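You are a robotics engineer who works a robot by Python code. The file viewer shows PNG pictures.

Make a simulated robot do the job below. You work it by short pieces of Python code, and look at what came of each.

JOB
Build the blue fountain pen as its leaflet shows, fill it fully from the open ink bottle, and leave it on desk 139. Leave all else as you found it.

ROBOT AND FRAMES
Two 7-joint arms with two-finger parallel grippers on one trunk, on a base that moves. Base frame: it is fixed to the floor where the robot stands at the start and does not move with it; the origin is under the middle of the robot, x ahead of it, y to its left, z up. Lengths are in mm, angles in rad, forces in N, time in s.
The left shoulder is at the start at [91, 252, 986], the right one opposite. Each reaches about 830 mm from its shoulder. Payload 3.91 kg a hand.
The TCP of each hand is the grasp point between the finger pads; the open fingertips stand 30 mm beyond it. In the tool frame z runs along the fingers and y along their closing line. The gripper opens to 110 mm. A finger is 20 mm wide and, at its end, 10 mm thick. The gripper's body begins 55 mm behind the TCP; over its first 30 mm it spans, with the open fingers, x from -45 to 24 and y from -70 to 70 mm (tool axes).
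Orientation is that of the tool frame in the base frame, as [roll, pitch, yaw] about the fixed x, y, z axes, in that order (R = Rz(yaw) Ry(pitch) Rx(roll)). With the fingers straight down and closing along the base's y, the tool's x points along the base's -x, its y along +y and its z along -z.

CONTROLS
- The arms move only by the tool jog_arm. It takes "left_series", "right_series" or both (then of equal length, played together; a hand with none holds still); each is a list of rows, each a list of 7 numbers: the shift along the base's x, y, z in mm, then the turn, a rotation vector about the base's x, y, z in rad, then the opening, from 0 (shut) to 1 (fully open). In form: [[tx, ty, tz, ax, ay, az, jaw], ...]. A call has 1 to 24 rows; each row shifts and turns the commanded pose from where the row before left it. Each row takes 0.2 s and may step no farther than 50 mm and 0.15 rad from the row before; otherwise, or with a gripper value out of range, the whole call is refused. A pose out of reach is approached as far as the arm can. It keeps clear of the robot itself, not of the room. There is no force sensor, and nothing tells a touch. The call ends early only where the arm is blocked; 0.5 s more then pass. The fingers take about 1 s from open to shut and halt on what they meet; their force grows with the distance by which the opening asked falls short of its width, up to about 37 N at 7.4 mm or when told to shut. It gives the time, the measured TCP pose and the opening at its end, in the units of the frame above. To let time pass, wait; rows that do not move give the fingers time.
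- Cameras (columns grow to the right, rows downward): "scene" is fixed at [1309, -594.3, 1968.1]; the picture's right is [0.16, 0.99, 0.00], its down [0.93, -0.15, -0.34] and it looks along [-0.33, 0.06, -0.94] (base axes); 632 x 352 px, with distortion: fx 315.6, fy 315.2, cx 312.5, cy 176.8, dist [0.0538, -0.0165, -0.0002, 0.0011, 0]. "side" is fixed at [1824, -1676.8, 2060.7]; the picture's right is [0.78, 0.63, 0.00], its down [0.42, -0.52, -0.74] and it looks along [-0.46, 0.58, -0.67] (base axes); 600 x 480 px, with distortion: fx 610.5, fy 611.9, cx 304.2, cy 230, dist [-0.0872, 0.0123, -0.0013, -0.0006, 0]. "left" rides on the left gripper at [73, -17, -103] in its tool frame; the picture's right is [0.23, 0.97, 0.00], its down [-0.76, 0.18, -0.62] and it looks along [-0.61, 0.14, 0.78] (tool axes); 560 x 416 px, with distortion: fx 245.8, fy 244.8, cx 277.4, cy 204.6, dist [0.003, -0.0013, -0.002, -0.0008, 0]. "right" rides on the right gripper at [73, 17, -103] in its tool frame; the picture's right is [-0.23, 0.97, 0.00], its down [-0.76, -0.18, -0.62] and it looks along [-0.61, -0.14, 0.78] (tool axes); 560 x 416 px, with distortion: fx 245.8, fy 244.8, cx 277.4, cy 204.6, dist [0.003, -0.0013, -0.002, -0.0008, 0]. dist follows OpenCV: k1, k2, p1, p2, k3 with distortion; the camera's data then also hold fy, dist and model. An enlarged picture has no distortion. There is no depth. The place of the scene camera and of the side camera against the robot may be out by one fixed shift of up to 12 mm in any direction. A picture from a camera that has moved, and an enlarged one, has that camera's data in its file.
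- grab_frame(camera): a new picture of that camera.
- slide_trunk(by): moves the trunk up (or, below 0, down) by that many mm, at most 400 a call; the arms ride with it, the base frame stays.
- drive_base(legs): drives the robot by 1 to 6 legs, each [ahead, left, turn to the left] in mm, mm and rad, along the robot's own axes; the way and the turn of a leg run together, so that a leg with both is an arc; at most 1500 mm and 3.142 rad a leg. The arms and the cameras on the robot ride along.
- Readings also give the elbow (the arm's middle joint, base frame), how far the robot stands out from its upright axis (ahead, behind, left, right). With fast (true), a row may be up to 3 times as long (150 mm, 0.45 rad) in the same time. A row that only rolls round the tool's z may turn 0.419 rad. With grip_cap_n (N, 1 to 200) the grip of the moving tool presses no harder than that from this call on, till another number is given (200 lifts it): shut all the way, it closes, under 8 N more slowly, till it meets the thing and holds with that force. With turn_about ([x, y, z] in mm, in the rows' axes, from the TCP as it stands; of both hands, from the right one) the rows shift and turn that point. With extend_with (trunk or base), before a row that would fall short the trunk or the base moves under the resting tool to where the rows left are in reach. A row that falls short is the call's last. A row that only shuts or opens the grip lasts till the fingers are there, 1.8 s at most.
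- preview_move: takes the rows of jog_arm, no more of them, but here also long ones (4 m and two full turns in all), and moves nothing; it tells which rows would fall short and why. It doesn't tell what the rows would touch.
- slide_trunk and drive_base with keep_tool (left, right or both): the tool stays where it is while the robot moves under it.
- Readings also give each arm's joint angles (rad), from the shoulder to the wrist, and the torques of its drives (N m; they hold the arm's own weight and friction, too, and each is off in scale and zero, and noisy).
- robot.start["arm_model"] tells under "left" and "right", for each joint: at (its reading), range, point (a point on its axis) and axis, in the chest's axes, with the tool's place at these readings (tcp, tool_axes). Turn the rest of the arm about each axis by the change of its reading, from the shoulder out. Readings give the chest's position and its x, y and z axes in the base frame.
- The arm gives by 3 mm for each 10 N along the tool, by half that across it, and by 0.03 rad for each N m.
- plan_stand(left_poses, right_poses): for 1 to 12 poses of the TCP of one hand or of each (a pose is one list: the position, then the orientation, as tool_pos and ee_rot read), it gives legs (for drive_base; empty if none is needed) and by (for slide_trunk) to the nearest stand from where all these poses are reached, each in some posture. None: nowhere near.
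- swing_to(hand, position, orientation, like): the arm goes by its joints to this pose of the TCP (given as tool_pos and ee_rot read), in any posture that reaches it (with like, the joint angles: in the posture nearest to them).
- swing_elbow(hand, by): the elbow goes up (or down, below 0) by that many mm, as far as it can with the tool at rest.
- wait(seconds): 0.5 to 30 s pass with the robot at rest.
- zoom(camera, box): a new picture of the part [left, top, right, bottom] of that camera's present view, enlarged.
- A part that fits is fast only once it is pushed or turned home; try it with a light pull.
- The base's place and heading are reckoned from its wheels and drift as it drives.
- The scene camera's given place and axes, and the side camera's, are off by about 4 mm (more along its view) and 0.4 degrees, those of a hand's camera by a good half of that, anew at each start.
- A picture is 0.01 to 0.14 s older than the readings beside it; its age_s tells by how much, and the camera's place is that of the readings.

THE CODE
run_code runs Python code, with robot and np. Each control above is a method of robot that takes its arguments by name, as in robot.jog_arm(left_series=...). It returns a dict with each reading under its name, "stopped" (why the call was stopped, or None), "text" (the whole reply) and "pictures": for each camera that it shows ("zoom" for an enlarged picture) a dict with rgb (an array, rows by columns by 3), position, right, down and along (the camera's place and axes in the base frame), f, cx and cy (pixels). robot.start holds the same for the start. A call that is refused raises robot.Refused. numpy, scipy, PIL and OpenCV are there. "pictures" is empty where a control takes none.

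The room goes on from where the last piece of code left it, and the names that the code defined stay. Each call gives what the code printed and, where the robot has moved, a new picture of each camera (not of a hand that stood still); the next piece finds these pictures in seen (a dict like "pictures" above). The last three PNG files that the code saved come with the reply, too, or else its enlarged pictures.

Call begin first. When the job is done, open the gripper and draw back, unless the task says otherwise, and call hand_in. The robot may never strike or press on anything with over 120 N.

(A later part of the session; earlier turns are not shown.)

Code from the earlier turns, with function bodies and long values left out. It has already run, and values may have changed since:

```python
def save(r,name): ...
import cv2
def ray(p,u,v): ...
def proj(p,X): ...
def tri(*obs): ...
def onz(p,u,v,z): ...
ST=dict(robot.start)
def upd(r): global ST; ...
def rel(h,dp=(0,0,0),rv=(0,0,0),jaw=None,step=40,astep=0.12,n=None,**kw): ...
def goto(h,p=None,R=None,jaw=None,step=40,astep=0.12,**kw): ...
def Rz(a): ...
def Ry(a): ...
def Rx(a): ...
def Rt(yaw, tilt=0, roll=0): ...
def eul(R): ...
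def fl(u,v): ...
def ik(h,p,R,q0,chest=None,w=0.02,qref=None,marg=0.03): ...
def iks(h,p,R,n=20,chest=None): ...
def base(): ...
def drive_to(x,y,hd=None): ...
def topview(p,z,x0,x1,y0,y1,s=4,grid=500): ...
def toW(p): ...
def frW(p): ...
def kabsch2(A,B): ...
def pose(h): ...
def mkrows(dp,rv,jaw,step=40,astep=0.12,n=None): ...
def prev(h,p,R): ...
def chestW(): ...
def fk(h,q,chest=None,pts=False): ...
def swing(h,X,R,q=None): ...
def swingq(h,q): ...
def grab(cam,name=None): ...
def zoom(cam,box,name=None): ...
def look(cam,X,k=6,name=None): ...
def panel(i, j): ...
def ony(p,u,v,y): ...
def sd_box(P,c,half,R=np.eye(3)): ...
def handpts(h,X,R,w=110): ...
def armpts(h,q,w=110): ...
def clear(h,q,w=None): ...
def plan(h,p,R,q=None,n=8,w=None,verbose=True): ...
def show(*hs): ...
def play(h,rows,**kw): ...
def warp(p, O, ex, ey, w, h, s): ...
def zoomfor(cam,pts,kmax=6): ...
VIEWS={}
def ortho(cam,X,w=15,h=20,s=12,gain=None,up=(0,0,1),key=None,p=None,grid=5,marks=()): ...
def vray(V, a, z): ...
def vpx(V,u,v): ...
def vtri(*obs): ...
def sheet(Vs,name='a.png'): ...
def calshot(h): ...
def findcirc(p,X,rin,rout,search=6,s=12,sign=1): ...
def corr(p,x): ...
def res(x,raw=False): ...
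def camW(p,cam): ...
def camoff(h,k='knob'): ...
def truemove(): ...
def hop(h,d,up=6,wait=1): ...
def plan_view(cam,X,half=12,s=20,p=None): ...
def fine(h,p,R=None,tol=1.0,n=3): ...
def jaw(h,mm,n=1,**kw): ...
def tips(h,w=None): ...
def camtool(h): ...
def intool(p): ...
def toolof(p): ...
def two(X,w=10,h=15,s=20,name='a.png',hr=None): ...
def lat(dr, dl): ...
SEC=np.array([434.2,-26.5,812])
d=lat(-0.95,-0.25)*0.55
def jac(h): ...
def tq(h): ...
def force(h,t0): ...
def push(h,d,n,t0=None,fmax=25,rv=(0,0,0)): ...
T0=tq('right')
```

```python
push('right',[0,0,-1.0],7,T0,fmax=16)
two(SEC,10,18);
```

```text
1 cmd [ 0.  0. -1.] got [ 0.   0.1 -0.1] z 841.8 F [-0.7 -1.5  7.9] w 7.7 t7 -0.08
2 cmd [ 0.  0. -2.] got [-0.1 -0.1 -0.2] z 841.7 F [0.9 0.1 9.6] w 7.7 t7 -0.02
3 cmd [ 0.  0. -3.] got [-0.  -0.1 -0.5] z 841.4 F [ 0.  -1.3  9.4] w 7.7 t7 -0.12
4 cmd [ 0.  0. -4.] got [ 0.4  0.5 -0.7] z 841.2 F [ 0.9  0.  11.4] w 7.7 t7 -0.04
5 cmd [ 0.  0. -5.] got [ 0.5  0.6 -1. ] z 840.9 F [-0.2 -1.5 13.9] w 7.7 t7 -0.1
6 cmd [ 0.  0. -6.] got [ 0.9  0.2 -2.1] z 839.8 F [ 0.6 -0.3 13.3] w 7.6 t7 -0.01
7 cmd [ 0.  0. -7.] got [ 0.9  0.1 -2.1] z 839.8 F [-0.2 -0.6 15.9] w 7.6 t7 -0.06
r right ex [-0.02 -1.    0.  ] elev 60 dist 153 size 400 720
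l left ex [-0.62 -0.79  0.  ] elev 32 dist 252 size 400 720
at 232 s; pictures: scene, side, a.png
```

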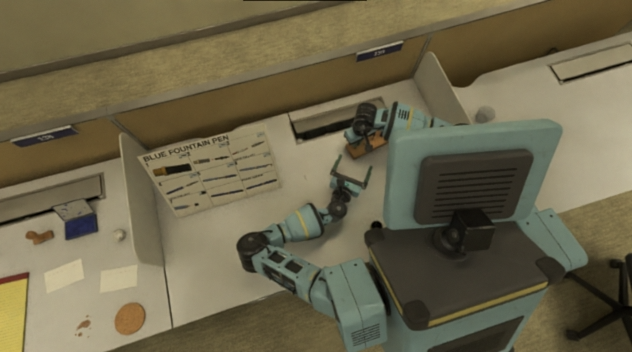

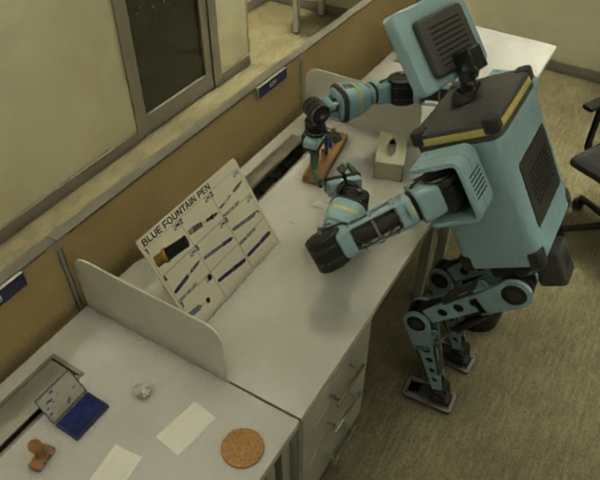

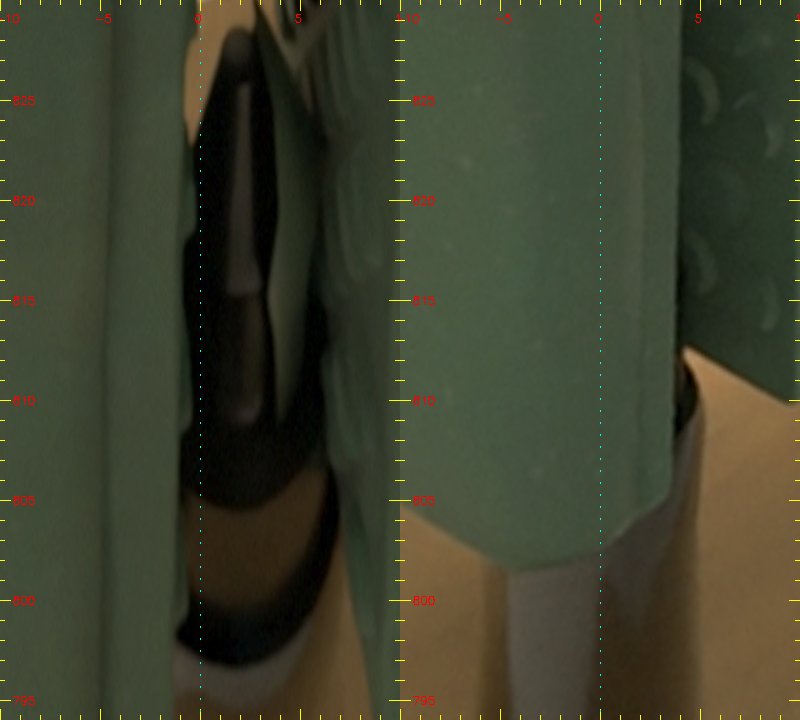

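```python
rel('right',[0,0,7.5],n=3);print(force('right',T0))
jaw('right',22)
rel('right',[0,0,45],step=15)
a,b=two([434.2,-26.5,812],10,26,16)
```

```text
[1.64 1.52 0.13]
r right ex [-0.03 -1.    0.  ] elev 67 dist 191 size 320 832
l left ex [-0.62 -0.78  0.  ] elev 32 dist 252 size 320 832
at 234 s; pictures: scene, right, side, a.png
```

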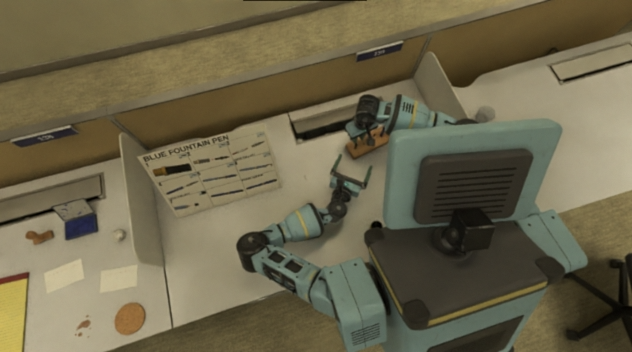

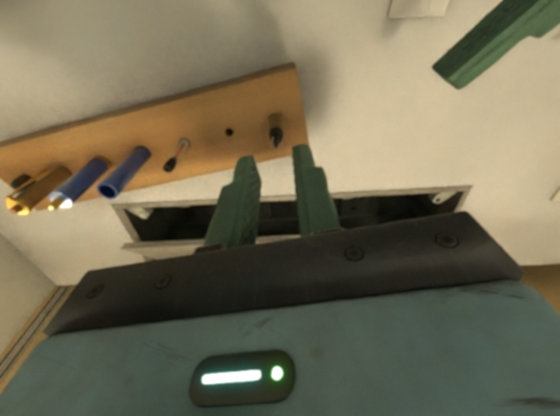

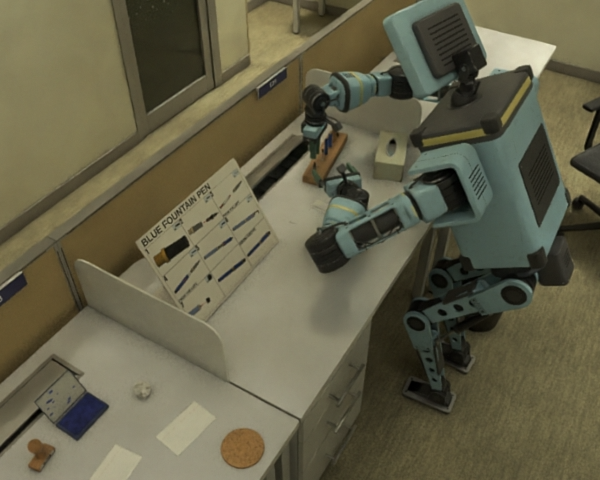

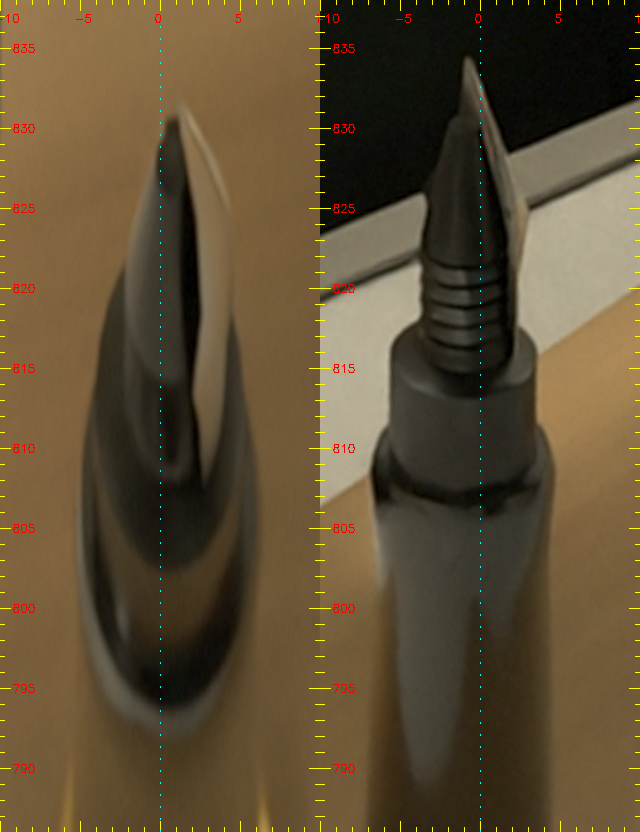

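```python
fine('right',[449,-109,885],Rt(0.17))
print(fine('right',[449,-109,847],Rt(0.17)))
def toolview(h,zc=30,w=20,hh=20,s=14,key='t',marks=()):
    # own camera, on the tool's y-z plane; up = -tool z; lateral = mm from the tool axis; height labels = -(tool z)
    p0=grab(h);X,R=toolof(p0)
    pts=[X+R@np.array([0,a*w,zc+b*hh]) for a in(-1,1) for b in(-1,1)]
    p=intool(zoomfor(h,pts));im=warp(p,[0,0,zc],np.array([0,-1,0.]),np.array([0,0,-1.]),w,hh,s)
    im=(255*(im/255.)**0.7).astype('u1');H,Wd=im.shape[:2]
    for a in range(-int(w),int(w)+1):
        i=int(round((a+w)*s-0.5));L=10 if a%5==0 else 4
        cv2.line(im,(i,0),(i,L),(255,255,0),1);cv2.line(im,(i,H-1),(i,H-1-L),(255,255,0),1)
        if a%5==0: cv2.putText(im,str(-a),(i-6,22),0,0.38,(255,0,0),1)
    for z in range(int(np.ceil(zc-hh)),int(zc+hh)+1):
        j=int(round((z-zc+hh)*s-0.5));L=10 if z%5==0 else 4
        cv2.line(im,(0,j),(L,j),(255,255,0),1);cv2.line(im,(Wd-1,j),(Wd-1-L,j),(255,255,0),1)
        if z%5==0: cv2.putText(im,str(z),(12,j+4),0,0.38,(255,0,0),1)
    for j in range(26,H,12): im[j:j+2,int(w*s)]=(0,255,255)
    VIEWS[key]=dict(im=im,p=p);return VIEWS[key]
sheet([toolview('right'),ortho('left',[449,-109.4,818],25,20,14,key='l')])
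```

```text
[-0.18 -0.05  0.7 ]
l left ex [-0.77 -0.64  0.  ] elev 25 dist 310 size 700 560
at 238 s; pictures: scene, right, side, a.png
```

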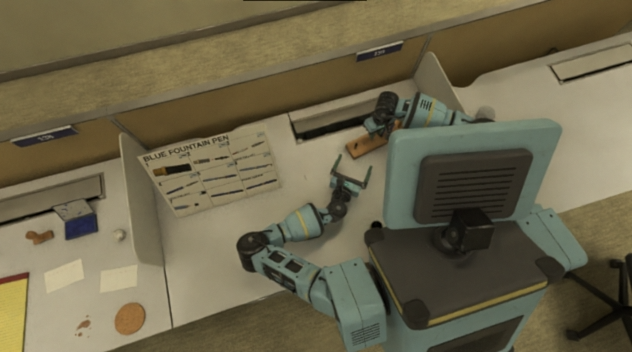

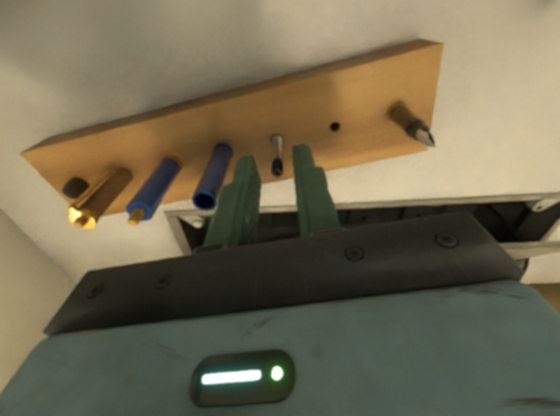

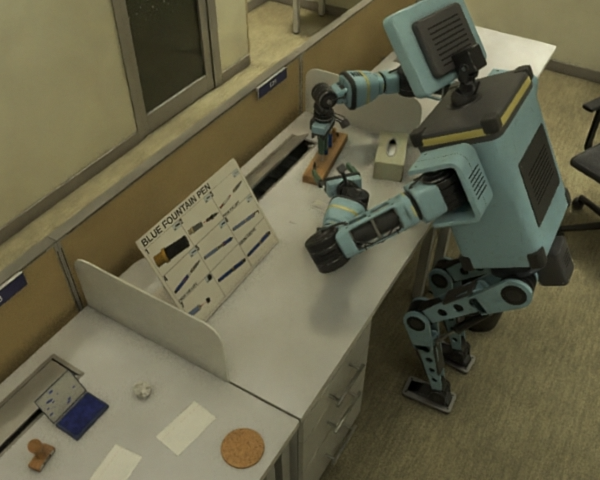

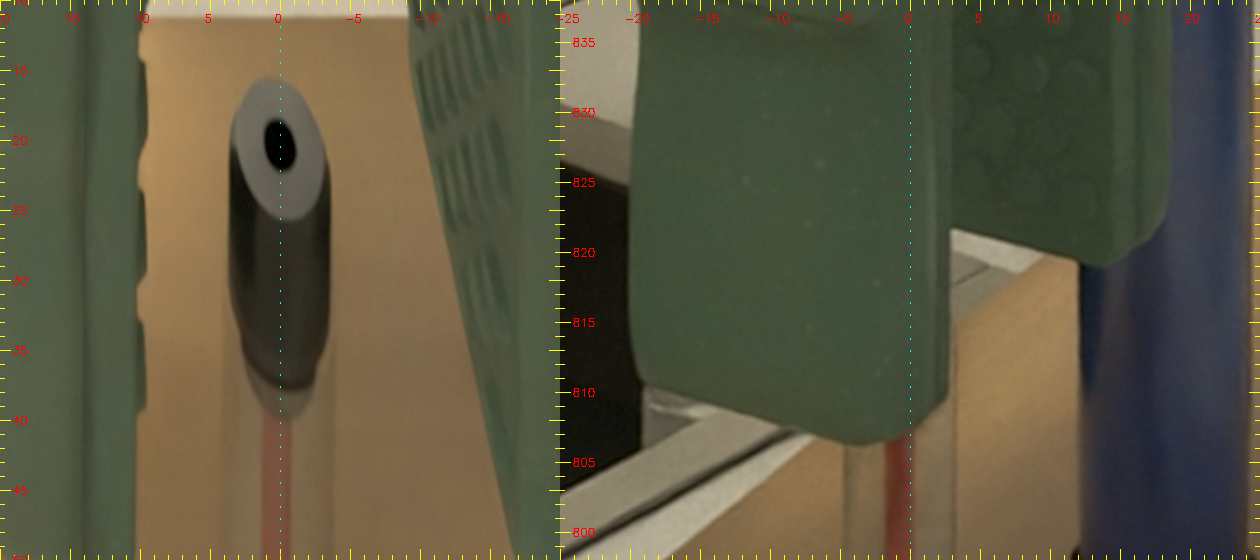

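```python
rel('right',Rz(0.17)@[0,0.9,0])
jaw('right',12)
print(jaw('right',0,grip_cap_n=15))
T0=tq('right')
a=toolview('right',45,12,35,10)
rel('right',[0,0,6],step=3);print(force('right',T0))
b=ortho('left',[449,-109.4,800],12,35,10,key='l')
rel('right',[0,0,50],step=8)
c=toolview('right',55,12,40,10);d=ortho('left',[449,-109.4,850],15,40,10,key='l');sheet([a,b,c,d]);show('right')
```

```text
6.2
[-0.37  0.17 -0.14]
l left ex [-0.77 -0.64  0.  ] elev 27 dist 318 size 240 700
l left ex [-0.77 -0.64  0.  ] elev 19 dist 298 size 300 800
right [ 448.6 -108.5  903.1] z [0.001, 0.001, -1.0] x [-0.986, -0.168, -0.001] w 6.1 q [2.042, 0.26, -1.482, 1.194, -1.646, 1.621, -2.382] elb [ 242. -337. 1077.]
   near {'parts': 29}
at 243 s; pictures: scene, right, side, a.png
```

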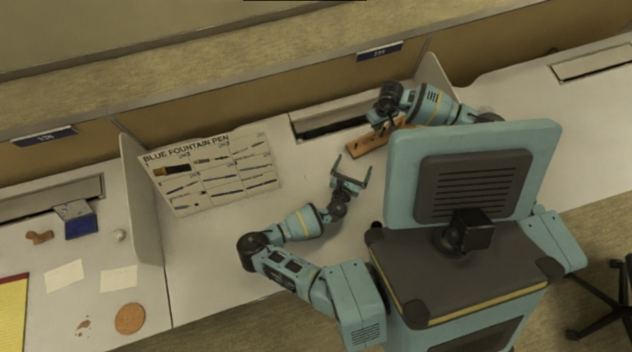

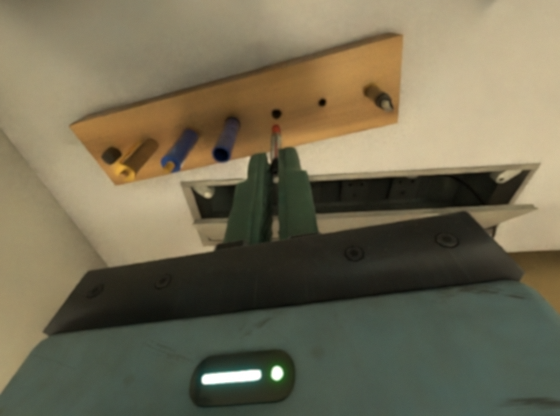

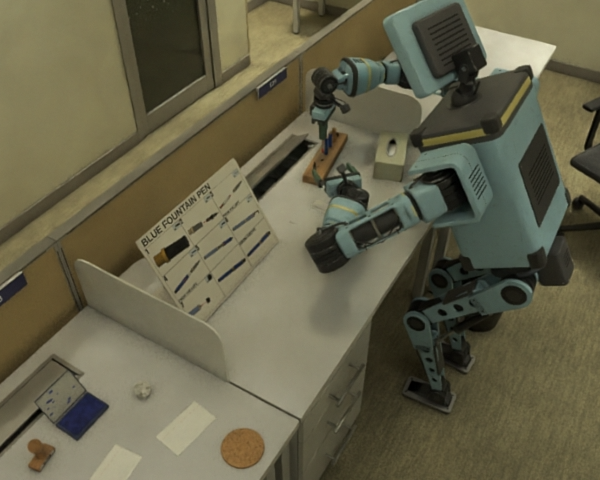

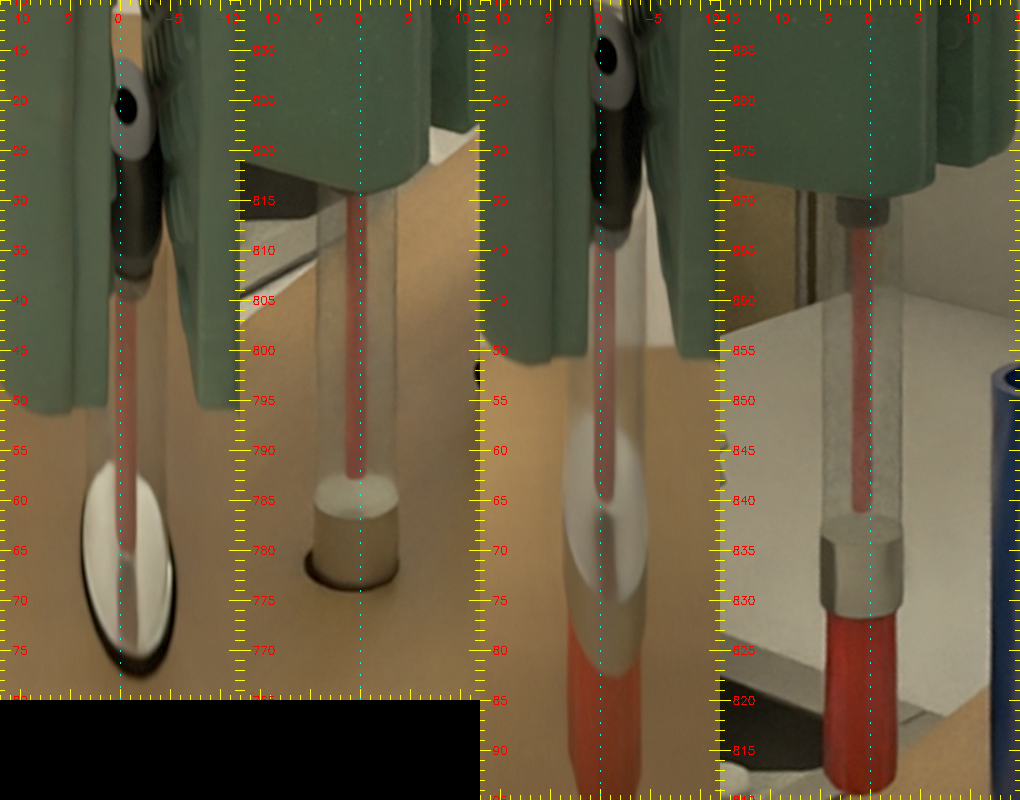

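```python
rel('right',[0,0,-28],step=8)
two([449,-109.4,782],10,18,20);show('right')
```

```text
r right ex [-0.05 -1.    0.  ] elev 69 dist 211 size 400 720
l left ex [-0.77 -0.64  0.  ] elev 30 dist 327 size 400 720
right [ 449.7 -108.1  874. ] z [-0.001, 0.0, -1.0] x [-0.986, -0.168, 0.001] w 6.1 q [2.0, 0.258, -1.503, 1.189, -1.674, 1.578, -2.386] elb [ 239. -332. 1064.]
   near {'parts': 15}
at 244 s; pictures: scene, right, side, a.png
```

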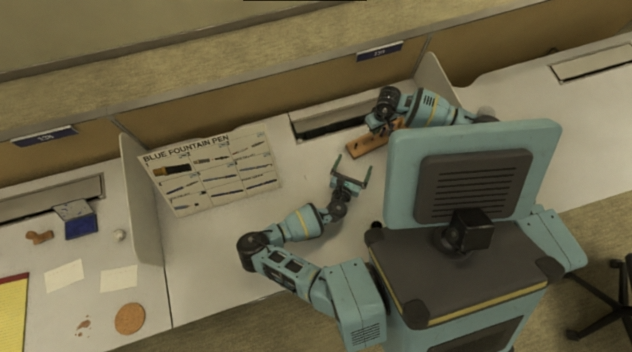

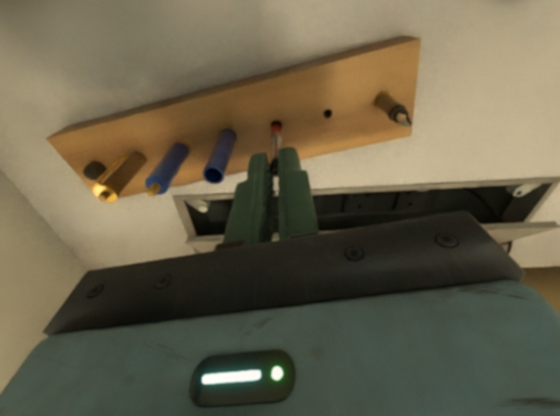

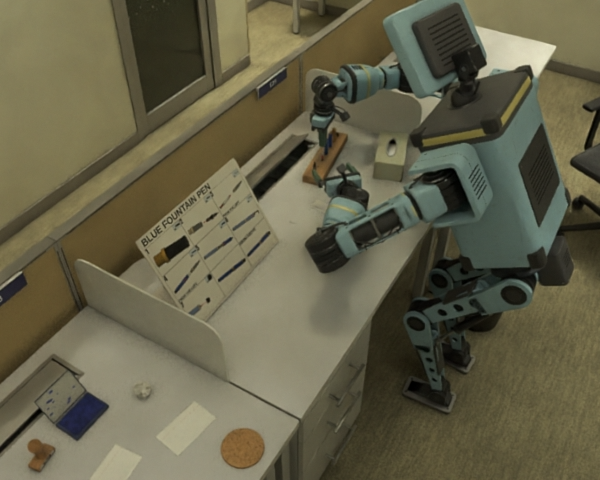

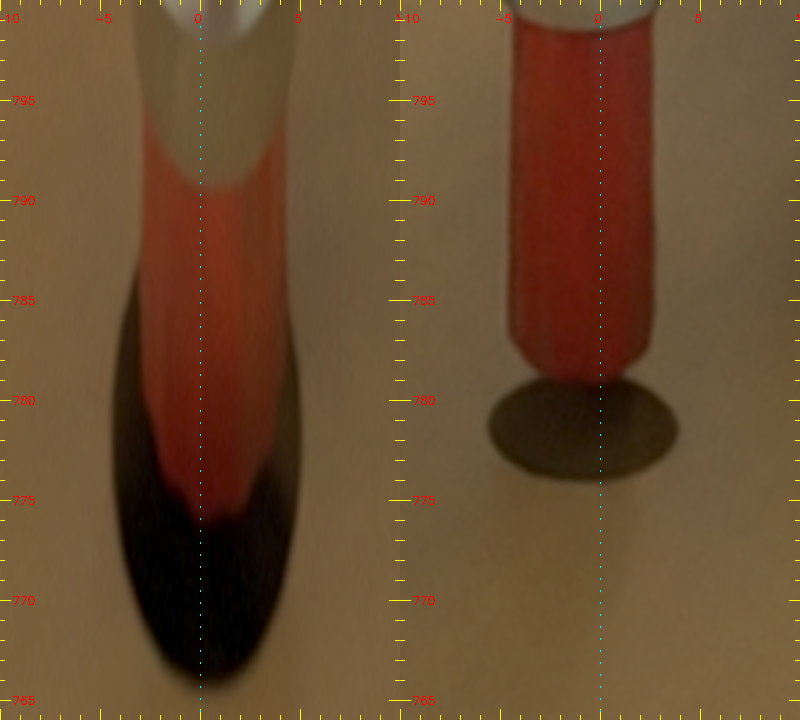

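```python
rel('right',[0,0,-8],n=4);T0=tq('right')
push('right',[0,0,-3.1],6,T0,fmax=3)
jaw('right',22)
rel('right',[0,0,45],step=15)
a=ortho('left',[449,-109.4,800],12,35,10,key='l')
fine('right',[434.3,-25.6,880],Rt(0.17))
print(fine('right',[434.3,-25.6,828],Rt(0.17)))
sheet([a,toolview('right',25,20,30,12),ortho('left',[434.2,-26.5,800],25,30,12,key='l')]);show('right')
```

```text
1 cmd [ 0.   0.  -3.1] got [ 0.5 -0.2 -2.6] z 864.2 F [-0.  -0.1  0. ] w 6.1 t7 -0.04
2 cmd [ 0.   0.  -6.2] got [-0.6  0.6 -5.9] z 860.9 F [0.  0.  0.2] w 6.1 t7 -0.05
3 cmd [ 0.   0.  -9.3] got [ 1.1  1.4 -9. ] z 857.8 F [-0.3 -0.1  0.7] w 6.1 t7 -0.04
4 cmd [  0.    0.  -12.4] got [  0.9  -0.3 -12.6] z 854.2 F [ 0.2 -0.2  0.1] w 6.1 t7 -0.1
5 cmd [  0.    0.  -15.5] got [  0.    0.3 -14.8] z 852.0 F [-0.1 -0.2  3.7] w 6.1 t7 -0.09
l left ex [-0.77 -0.64  0.  ] elev 27 dist 318 size 240 700
[ 0.6  -0.97 -0.1 ]
l left ex [-0.62 -0.78  0.  ] elev 34 dist 259 size 600 720
right [434.9 -26.6 827.9] z [0.0, -0.003, -1.0] x [-0.986, -0.169, -0.0] w 21.9 q [1.936, 0.052, -1.543, 1.047, -1.719, 1.508, -2.316] elb [ 245. -265. 1043.]
   near {'desk': 48, 'rack': 21}
at 254 s; pictures: scene, right, side, a.png
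```

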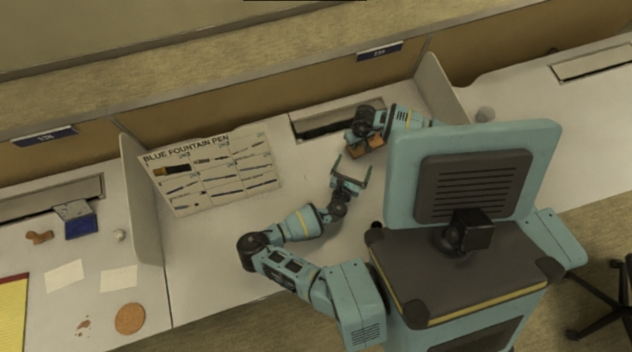

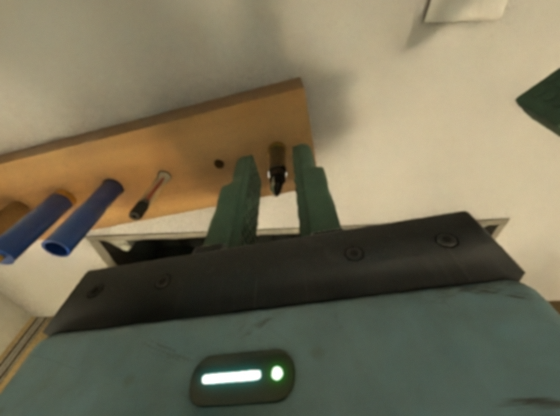

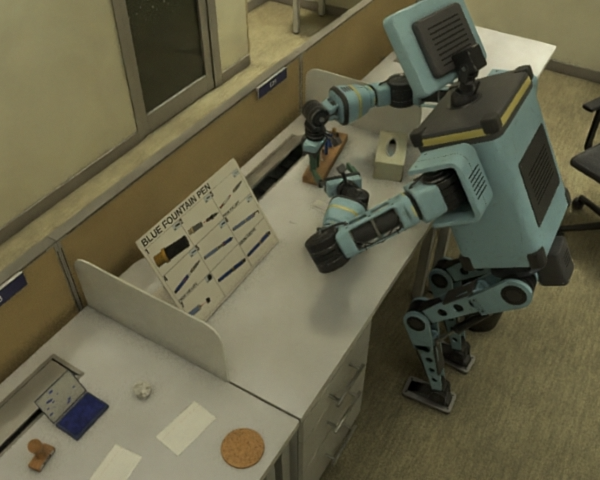

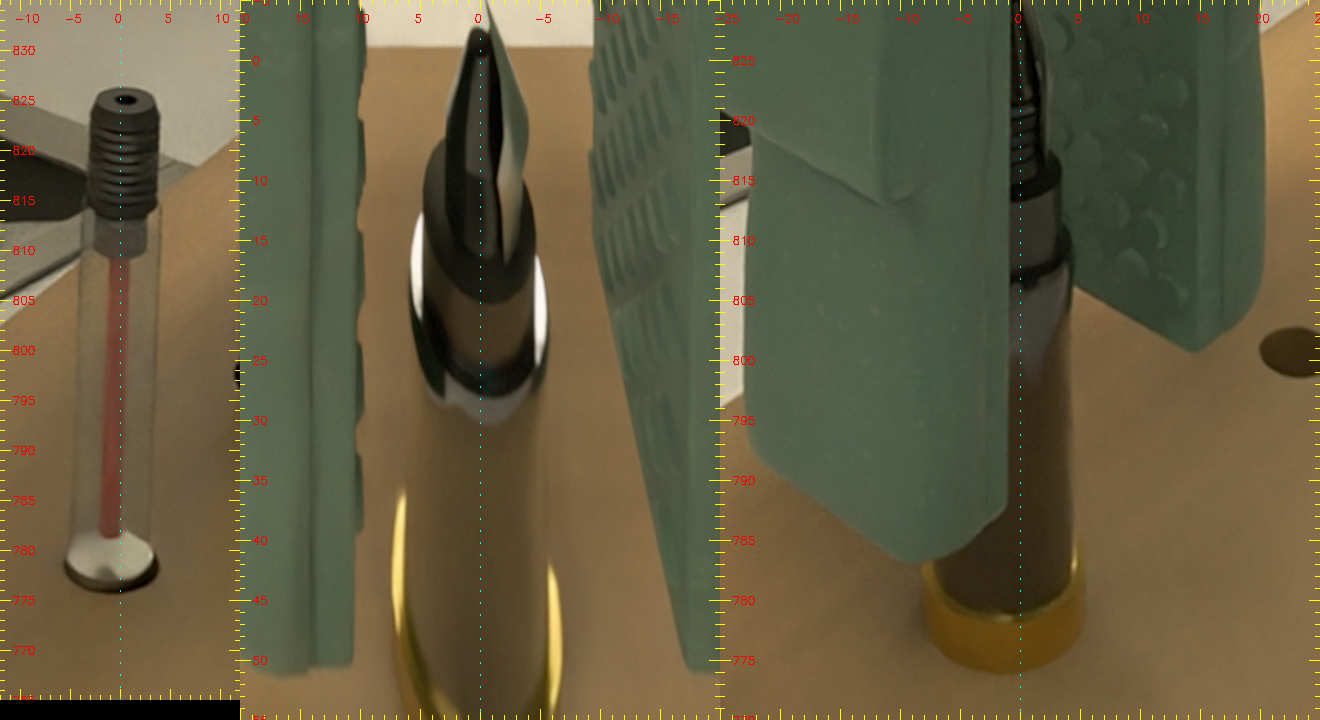

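```python
rel('right',Rz(0.17)@[0,1.0,0]+[0,0,-10],n=3)
jaw('right',17)
a=toolview('right',25,14,30,12)
print(jaw('right',0,grip_cap_n=30))
rel('right',[0,0,25],step=5)
rel('right',[0,0,50],step=15)
b=toolview('right',35,14,30,12);c=ortho('left',[434.2,-26.5,855],20,30,12,key='l');sheet([a,b,c]);show('right')
```

```text
10.5
l left ex [-0.62 -0.78  0.  ] elev 23 dist 232 size 480 720
right [432.7 -26.5 892. ] z [-0.002, -0.003, -1.0] x [-0.986, -0.169, 0.002] w 10.5 q [2.03, 0.065, -1.496, 1.087, -1.663, 1.604, -2.295] elb [ 246. -271. 1074.]
at 259 s; pictures: scene, right, side, a.png
```

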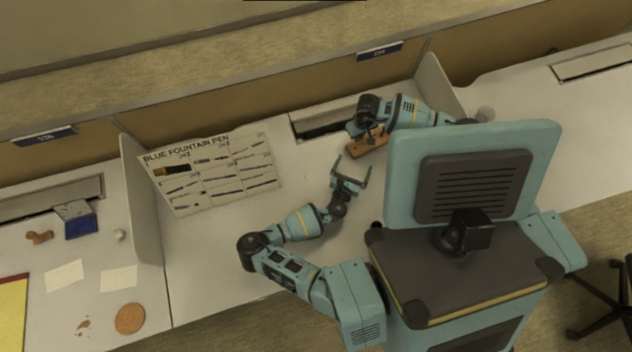

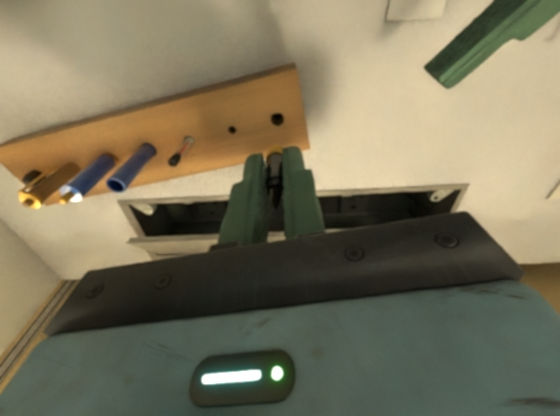

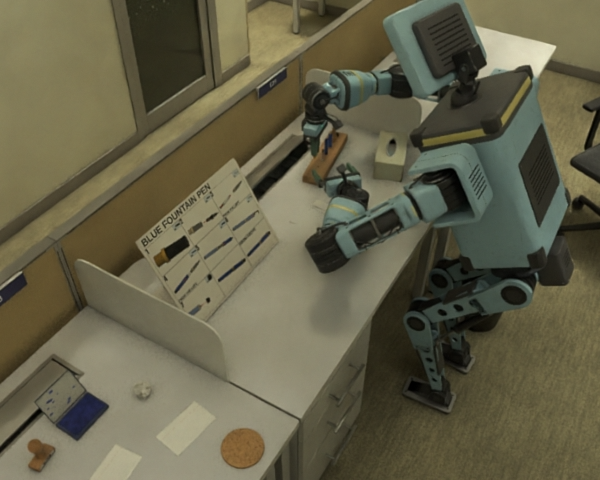

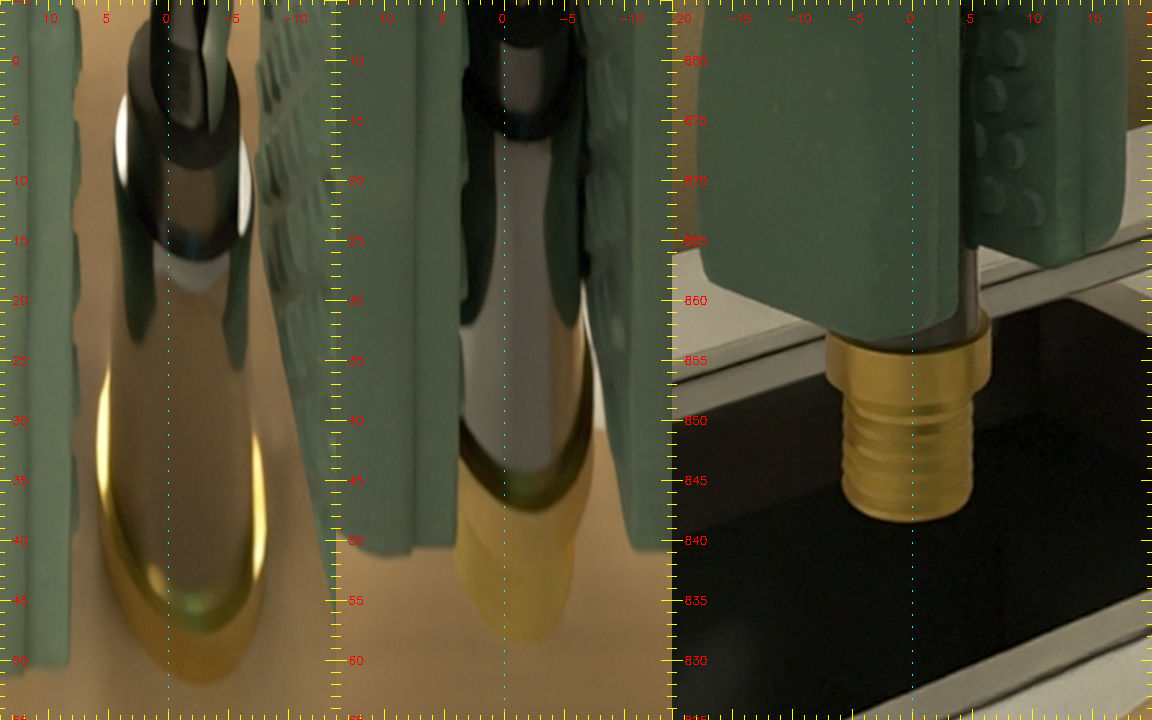

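```python
print(fine('right',[448.6,-109.3,892],Rt(0.17)))
rel('right',[0,0,-13],n=3)
CV=np.array([448.7,-110,826]);two(CV,10,20,18);show('right')
```

```text
[-0.3  -1.93  0.5 ]
r right ex [-0.04 -1.    0.  ] elev 64 dist 175 size 360 720
l left ex [-0.77 -0.64  0.  ] elev 23 dist 307 size 360 720
right [ 447.6 -109.   879.6] z [0.001, -0.004, -1.0] x [-0.986, -0.169, 0.0] w 10.5 q [2.007, 0.264, -1.499, 1.199, -1.669, 1.587, -2.382] elb [ 240. -336. 1070.]
   near {'parts': 13}
at 263 s; pictures: scene, right, side, a.png
```

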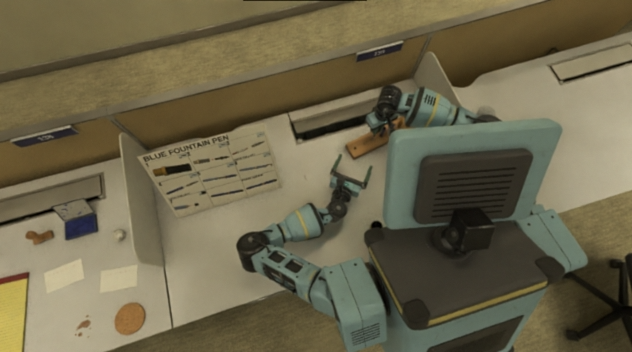

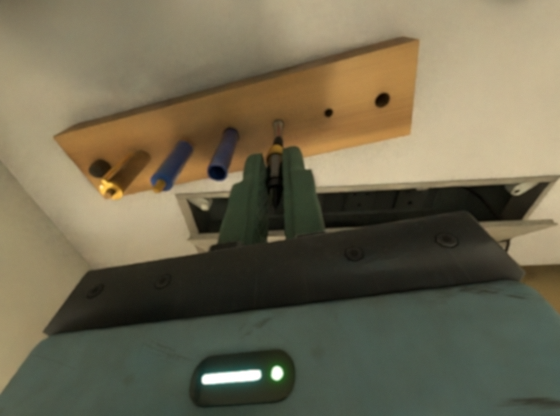

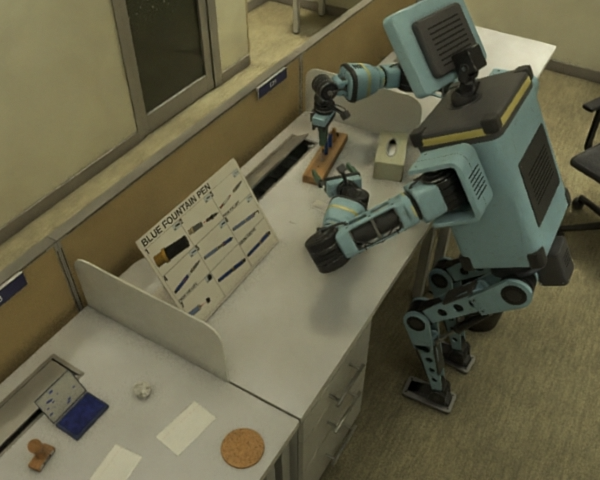

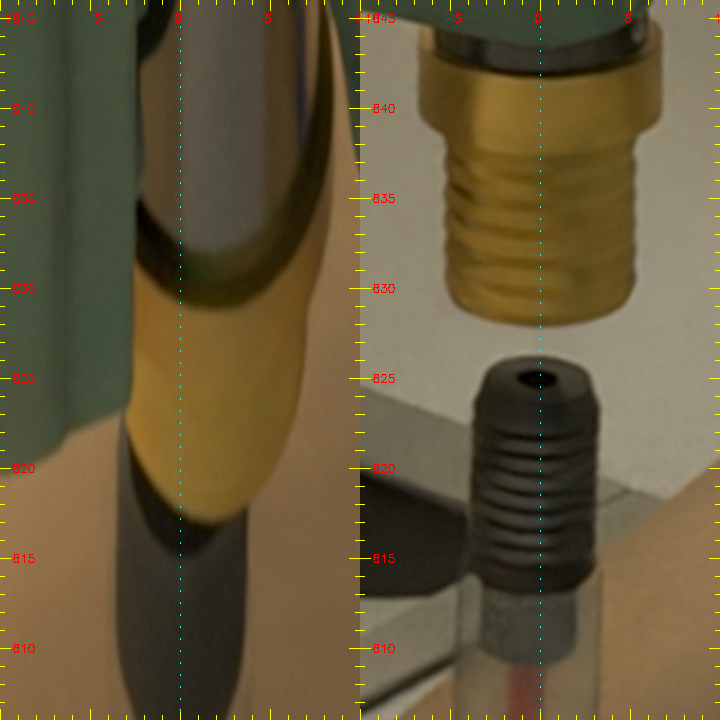

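```python
d=lat(-1.5,-0.2);print(d)
rel('right',d+[0,0,-2.5],n=3);two(CV,10,20,18);
```

```text
[-1.03  1.54  0.  ]
r right ex [-0.05 -1.    0.  ] elev 63 dist 176 size 360 720
l left ex [-0.77 -0.64  0.  ] elev 23 dist 307 size 360 720
at 263 s; pictures: scene, side, a.png
```

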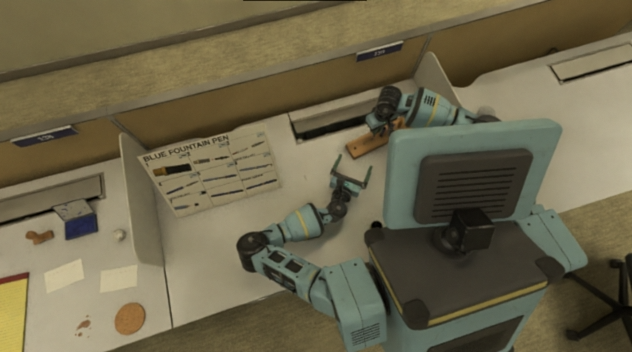

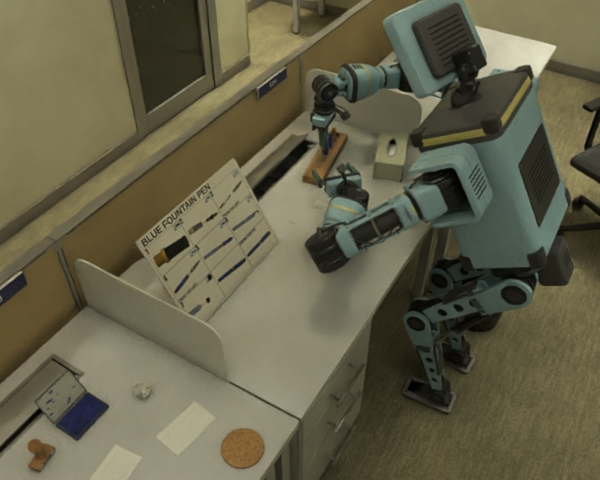

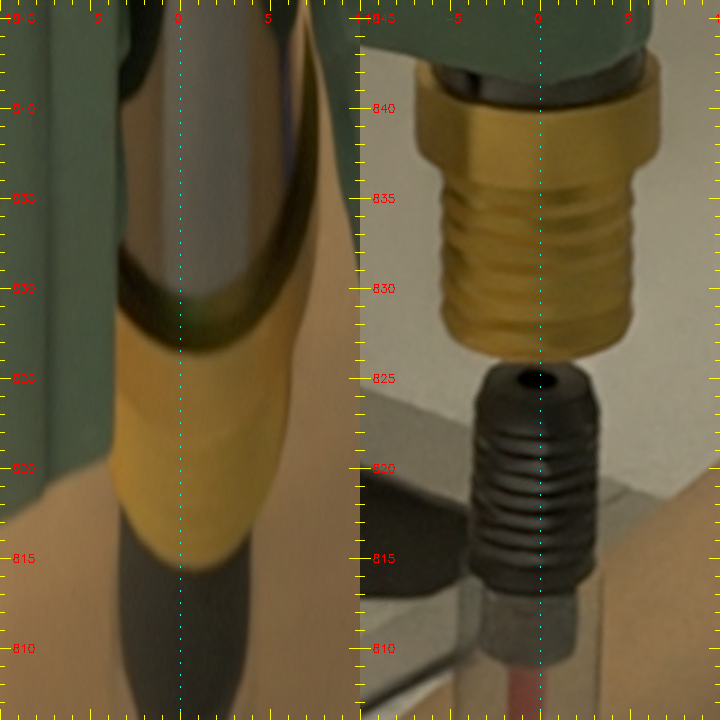

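```python
rel('right',[0,0.2,-1],n=1);T0=tq('right')
push('right',[0,0,-1.5],16,T0,fmax=10)
two(CV-[0,0,8],10,20,18);
```

```text
1 cmd [ 0.   0.  -1.5] got [ 0.3 -1.5 -1.8] z 873.9 F [ 0.2 -0.2 -0.9] w 10.5 t7 -0.05
2 cmd [ 0.  0. -3.] got [ 0.4 -0.  -2.8] z 872.9 F [-0.  -0.2 -0.1] w 10.5 t7 -0.06
3 cmd [ 0.   0.  -4.5] got [ 0.7  0.4 -3.1] z 872.6 F [ 0.4 -0.5 -0.7] w 10.5 t7 -0.03
4 cmd [ 0.  0. -6.] got [ 0.2 -0.4 -6.1] z 869.6 F [ 0.2 -0.6 -0.5] w 10.5 t7 -0.04
5 cmd [ 0.   0.  -7.5] got [-0.6 -1.7 -7. ] z 868.7 F [ 1.4  0.4 -0.6] w 10.5 t7 -0.08
6 cmd [ 0.  0. -9.] got [-0.6 -1.7 -7.1] z 868.6 F [ 0.8 -0.2  1.4] w 10.5 t7 -0.09
7 cmd [  0.    0.  -10.5] got [-0.6 -1.6 -7.3] z 868.4 F [ 0.3 -0.5  3.6] w 10.5 t7 -0.13
8 cmd [  0.   0. -12.] got [-0.8 -1.9 -7.4] z 868.3 F [0.5 0.2 7.5] w 10.5 t7 -0.09
9 cmd [  0.    0.  -13.5] got [-0.7 -1.7 -7.5] z 868.2 F [ 0.3 -0.  11. ] w 10.5 t7 -0.08
r right ex [-0.05 -1.    0.  ] elev 63 dist 172 size 360 720
l left ex [-0.76 -0.65  0.  ] elev 24 dist 309 size 360 720
at 268 s; pictures: scene, right, side, a.png
```

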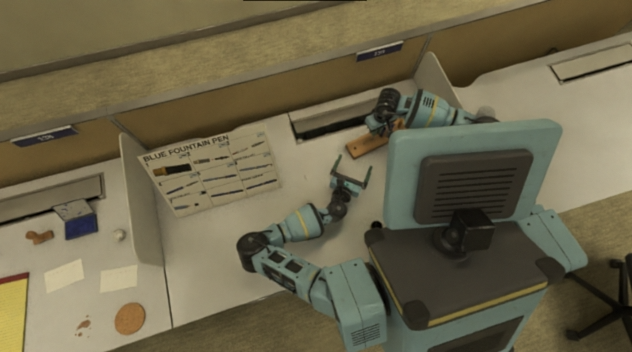

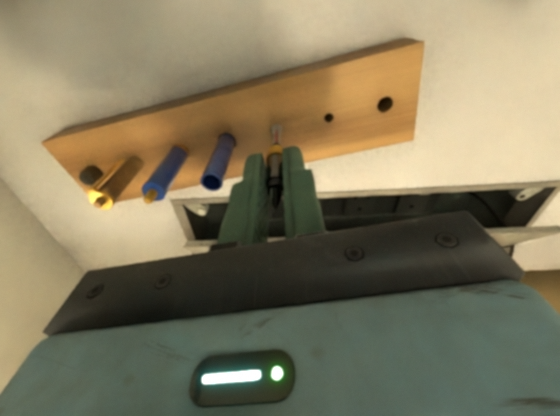

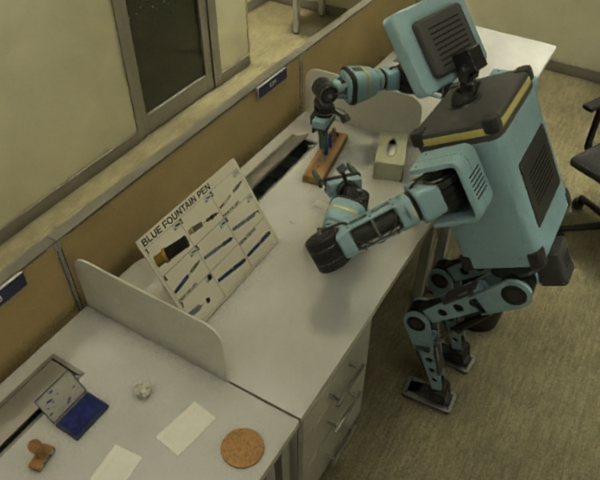

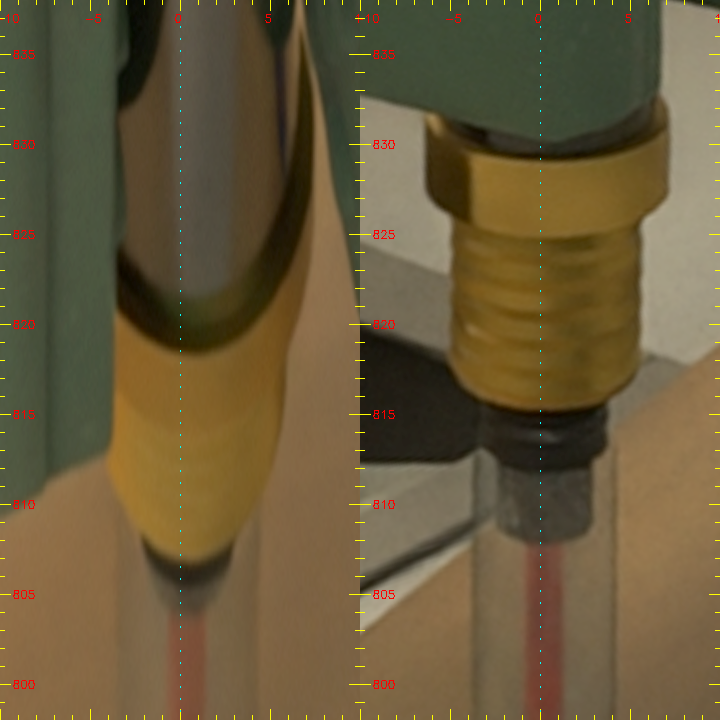

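```python
push('right',[0,0,-1.0],9,T0,fmax=21)
two(CV-[0,0,8],10,20,18);
```

```text
1 cmd [ 0.  0. -1.] got [0.  0.2 0. ] z 868.2 F [ 0.3 -0.3 10.3] w 10.5 t7 -0.1
2 cmd [ 0.  0. -2.] got [ 0.4  1.5 -0.3] z 867.9 F [-0.4 -0.5 15.4] w 10.5 t7 -0.08
3 cmd [ 0.  0. -3.] got [ 0.5  2.  -0.3] z 867.9 F [-0.1 -0.9 15.6] w 10.5 t7 -0.03
4 cmd [ 0.  0. -4.] got [ 1.1  0.9 -0.7] z 867.5 F [-0.8 -1.9 19.1] w 10.5 t7 -0.12
5 cmd [ 0.  0. -5.] got [ 1.1  0.9 -0.7] z 867.5 F [-0.8 -1.1 21. ] w 10.5 t7 -0.07
r right ex [-0.07 -1.    0.  ] elev 63 dist 173 size 360 720
l left ex [-0.76 -0.65  0.  ] elev 24 dist 309 size 360 720
at 270 s; pictures: scene, side, a.png
```

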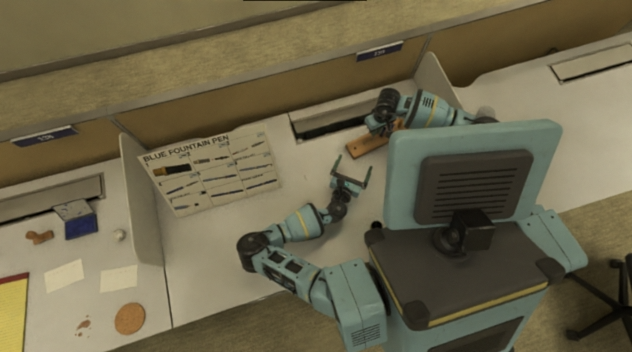

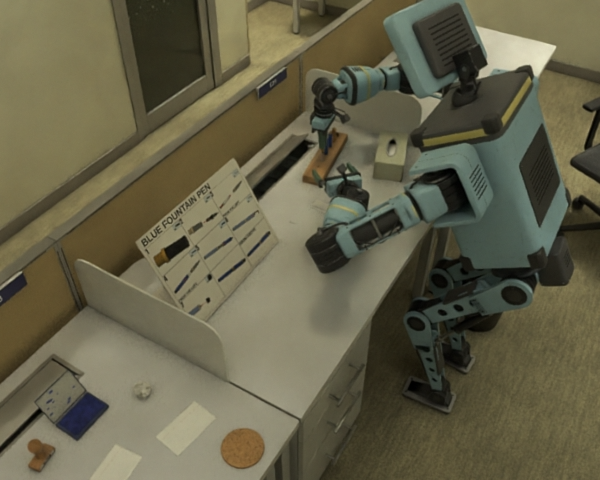

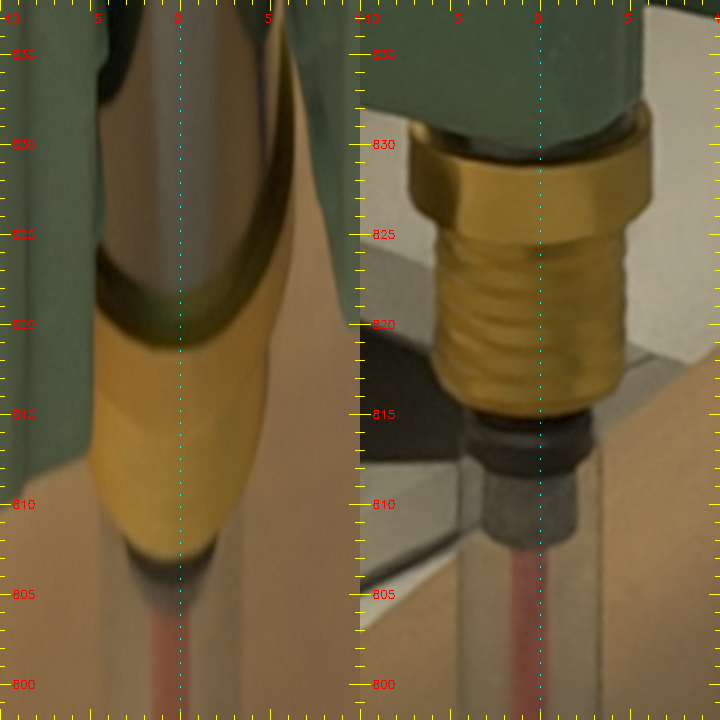

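```python
push('right',[0,0,2.0],4,T0,fmax=30)
def turn(h,ang,dz=0,n=None):
    # clockwise seen from above for ang>0
    n=n or int(np.ceil(abs(ang)/0.14))
    return rel(h,[0,0,dz],[0,0,-ang],n=n)
vs=[ortho('left',CV-[0,0,12],9,14,18)]
for i in range(4):
    turn('right',0.8);print(pose('right')[0],force('right',T0),tq('right')[6],ST['right_joint angles'][6])
    vs.append(ortho('left',CV-[0,0,12],9,14,18))
sheet(vs)
```

```text
1 cmd [0. 0. 2.] got [-0.1 -0.1  0. ] z 867.5 F [ 1.3 -0.1 14.5] w 10.5 t7 -0.05
2 cmd [0. 0. 4.] got [-0.3  0.1  0.1] z 867.6 F [ 1.9 -1.  11.8] w 10.5 t7 -0.01
3 cmd [0. 0. 6.] got [0.1 0.1 0.2] z 867.7 F [ 1.4 -1.   7.3] w 10.5 t7 -0.09
4 cmd [0. 0. 8.] got [-0.4 -0.2  0.3] z 867.8 F [ 2.1 -0.1  5.1] w 10.5 t7 -0.04
 left ex [-0.76 -0.64  0.  ] elev 25 dist 310 size 324 504
[ 447.46 -108.18  867.7 ] [ 1.92 -0.56  5.21] -0.07 -1.587
 left ex [-0.76 -0.65  0.  ] elev 25 dist 310 size 324 504
[ 447.12 -107.16  867.8 ] [ 2.2  -0.88  5.07] 0.02 -0.778
 left ex [-0.76 -0.65  0.  ] elev 25 dist 310 size 324 504
[ 447.35 -108.47  867.4 ] [2.84 0.69 3.67] -0.14 0.01
 left ex [-0.76 -0.64  0.  ] elev 25 dist 310 size 324 504
[ 447.54 -108.68  867.3 ] [ 3.25 -0.5   3.81] -0.04 0.801
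 left ex [-0.77 -0.64  0.  ] elev 25 dist 309 size 324 504
at 277 s; pictures: scene, right, side, a.png
```

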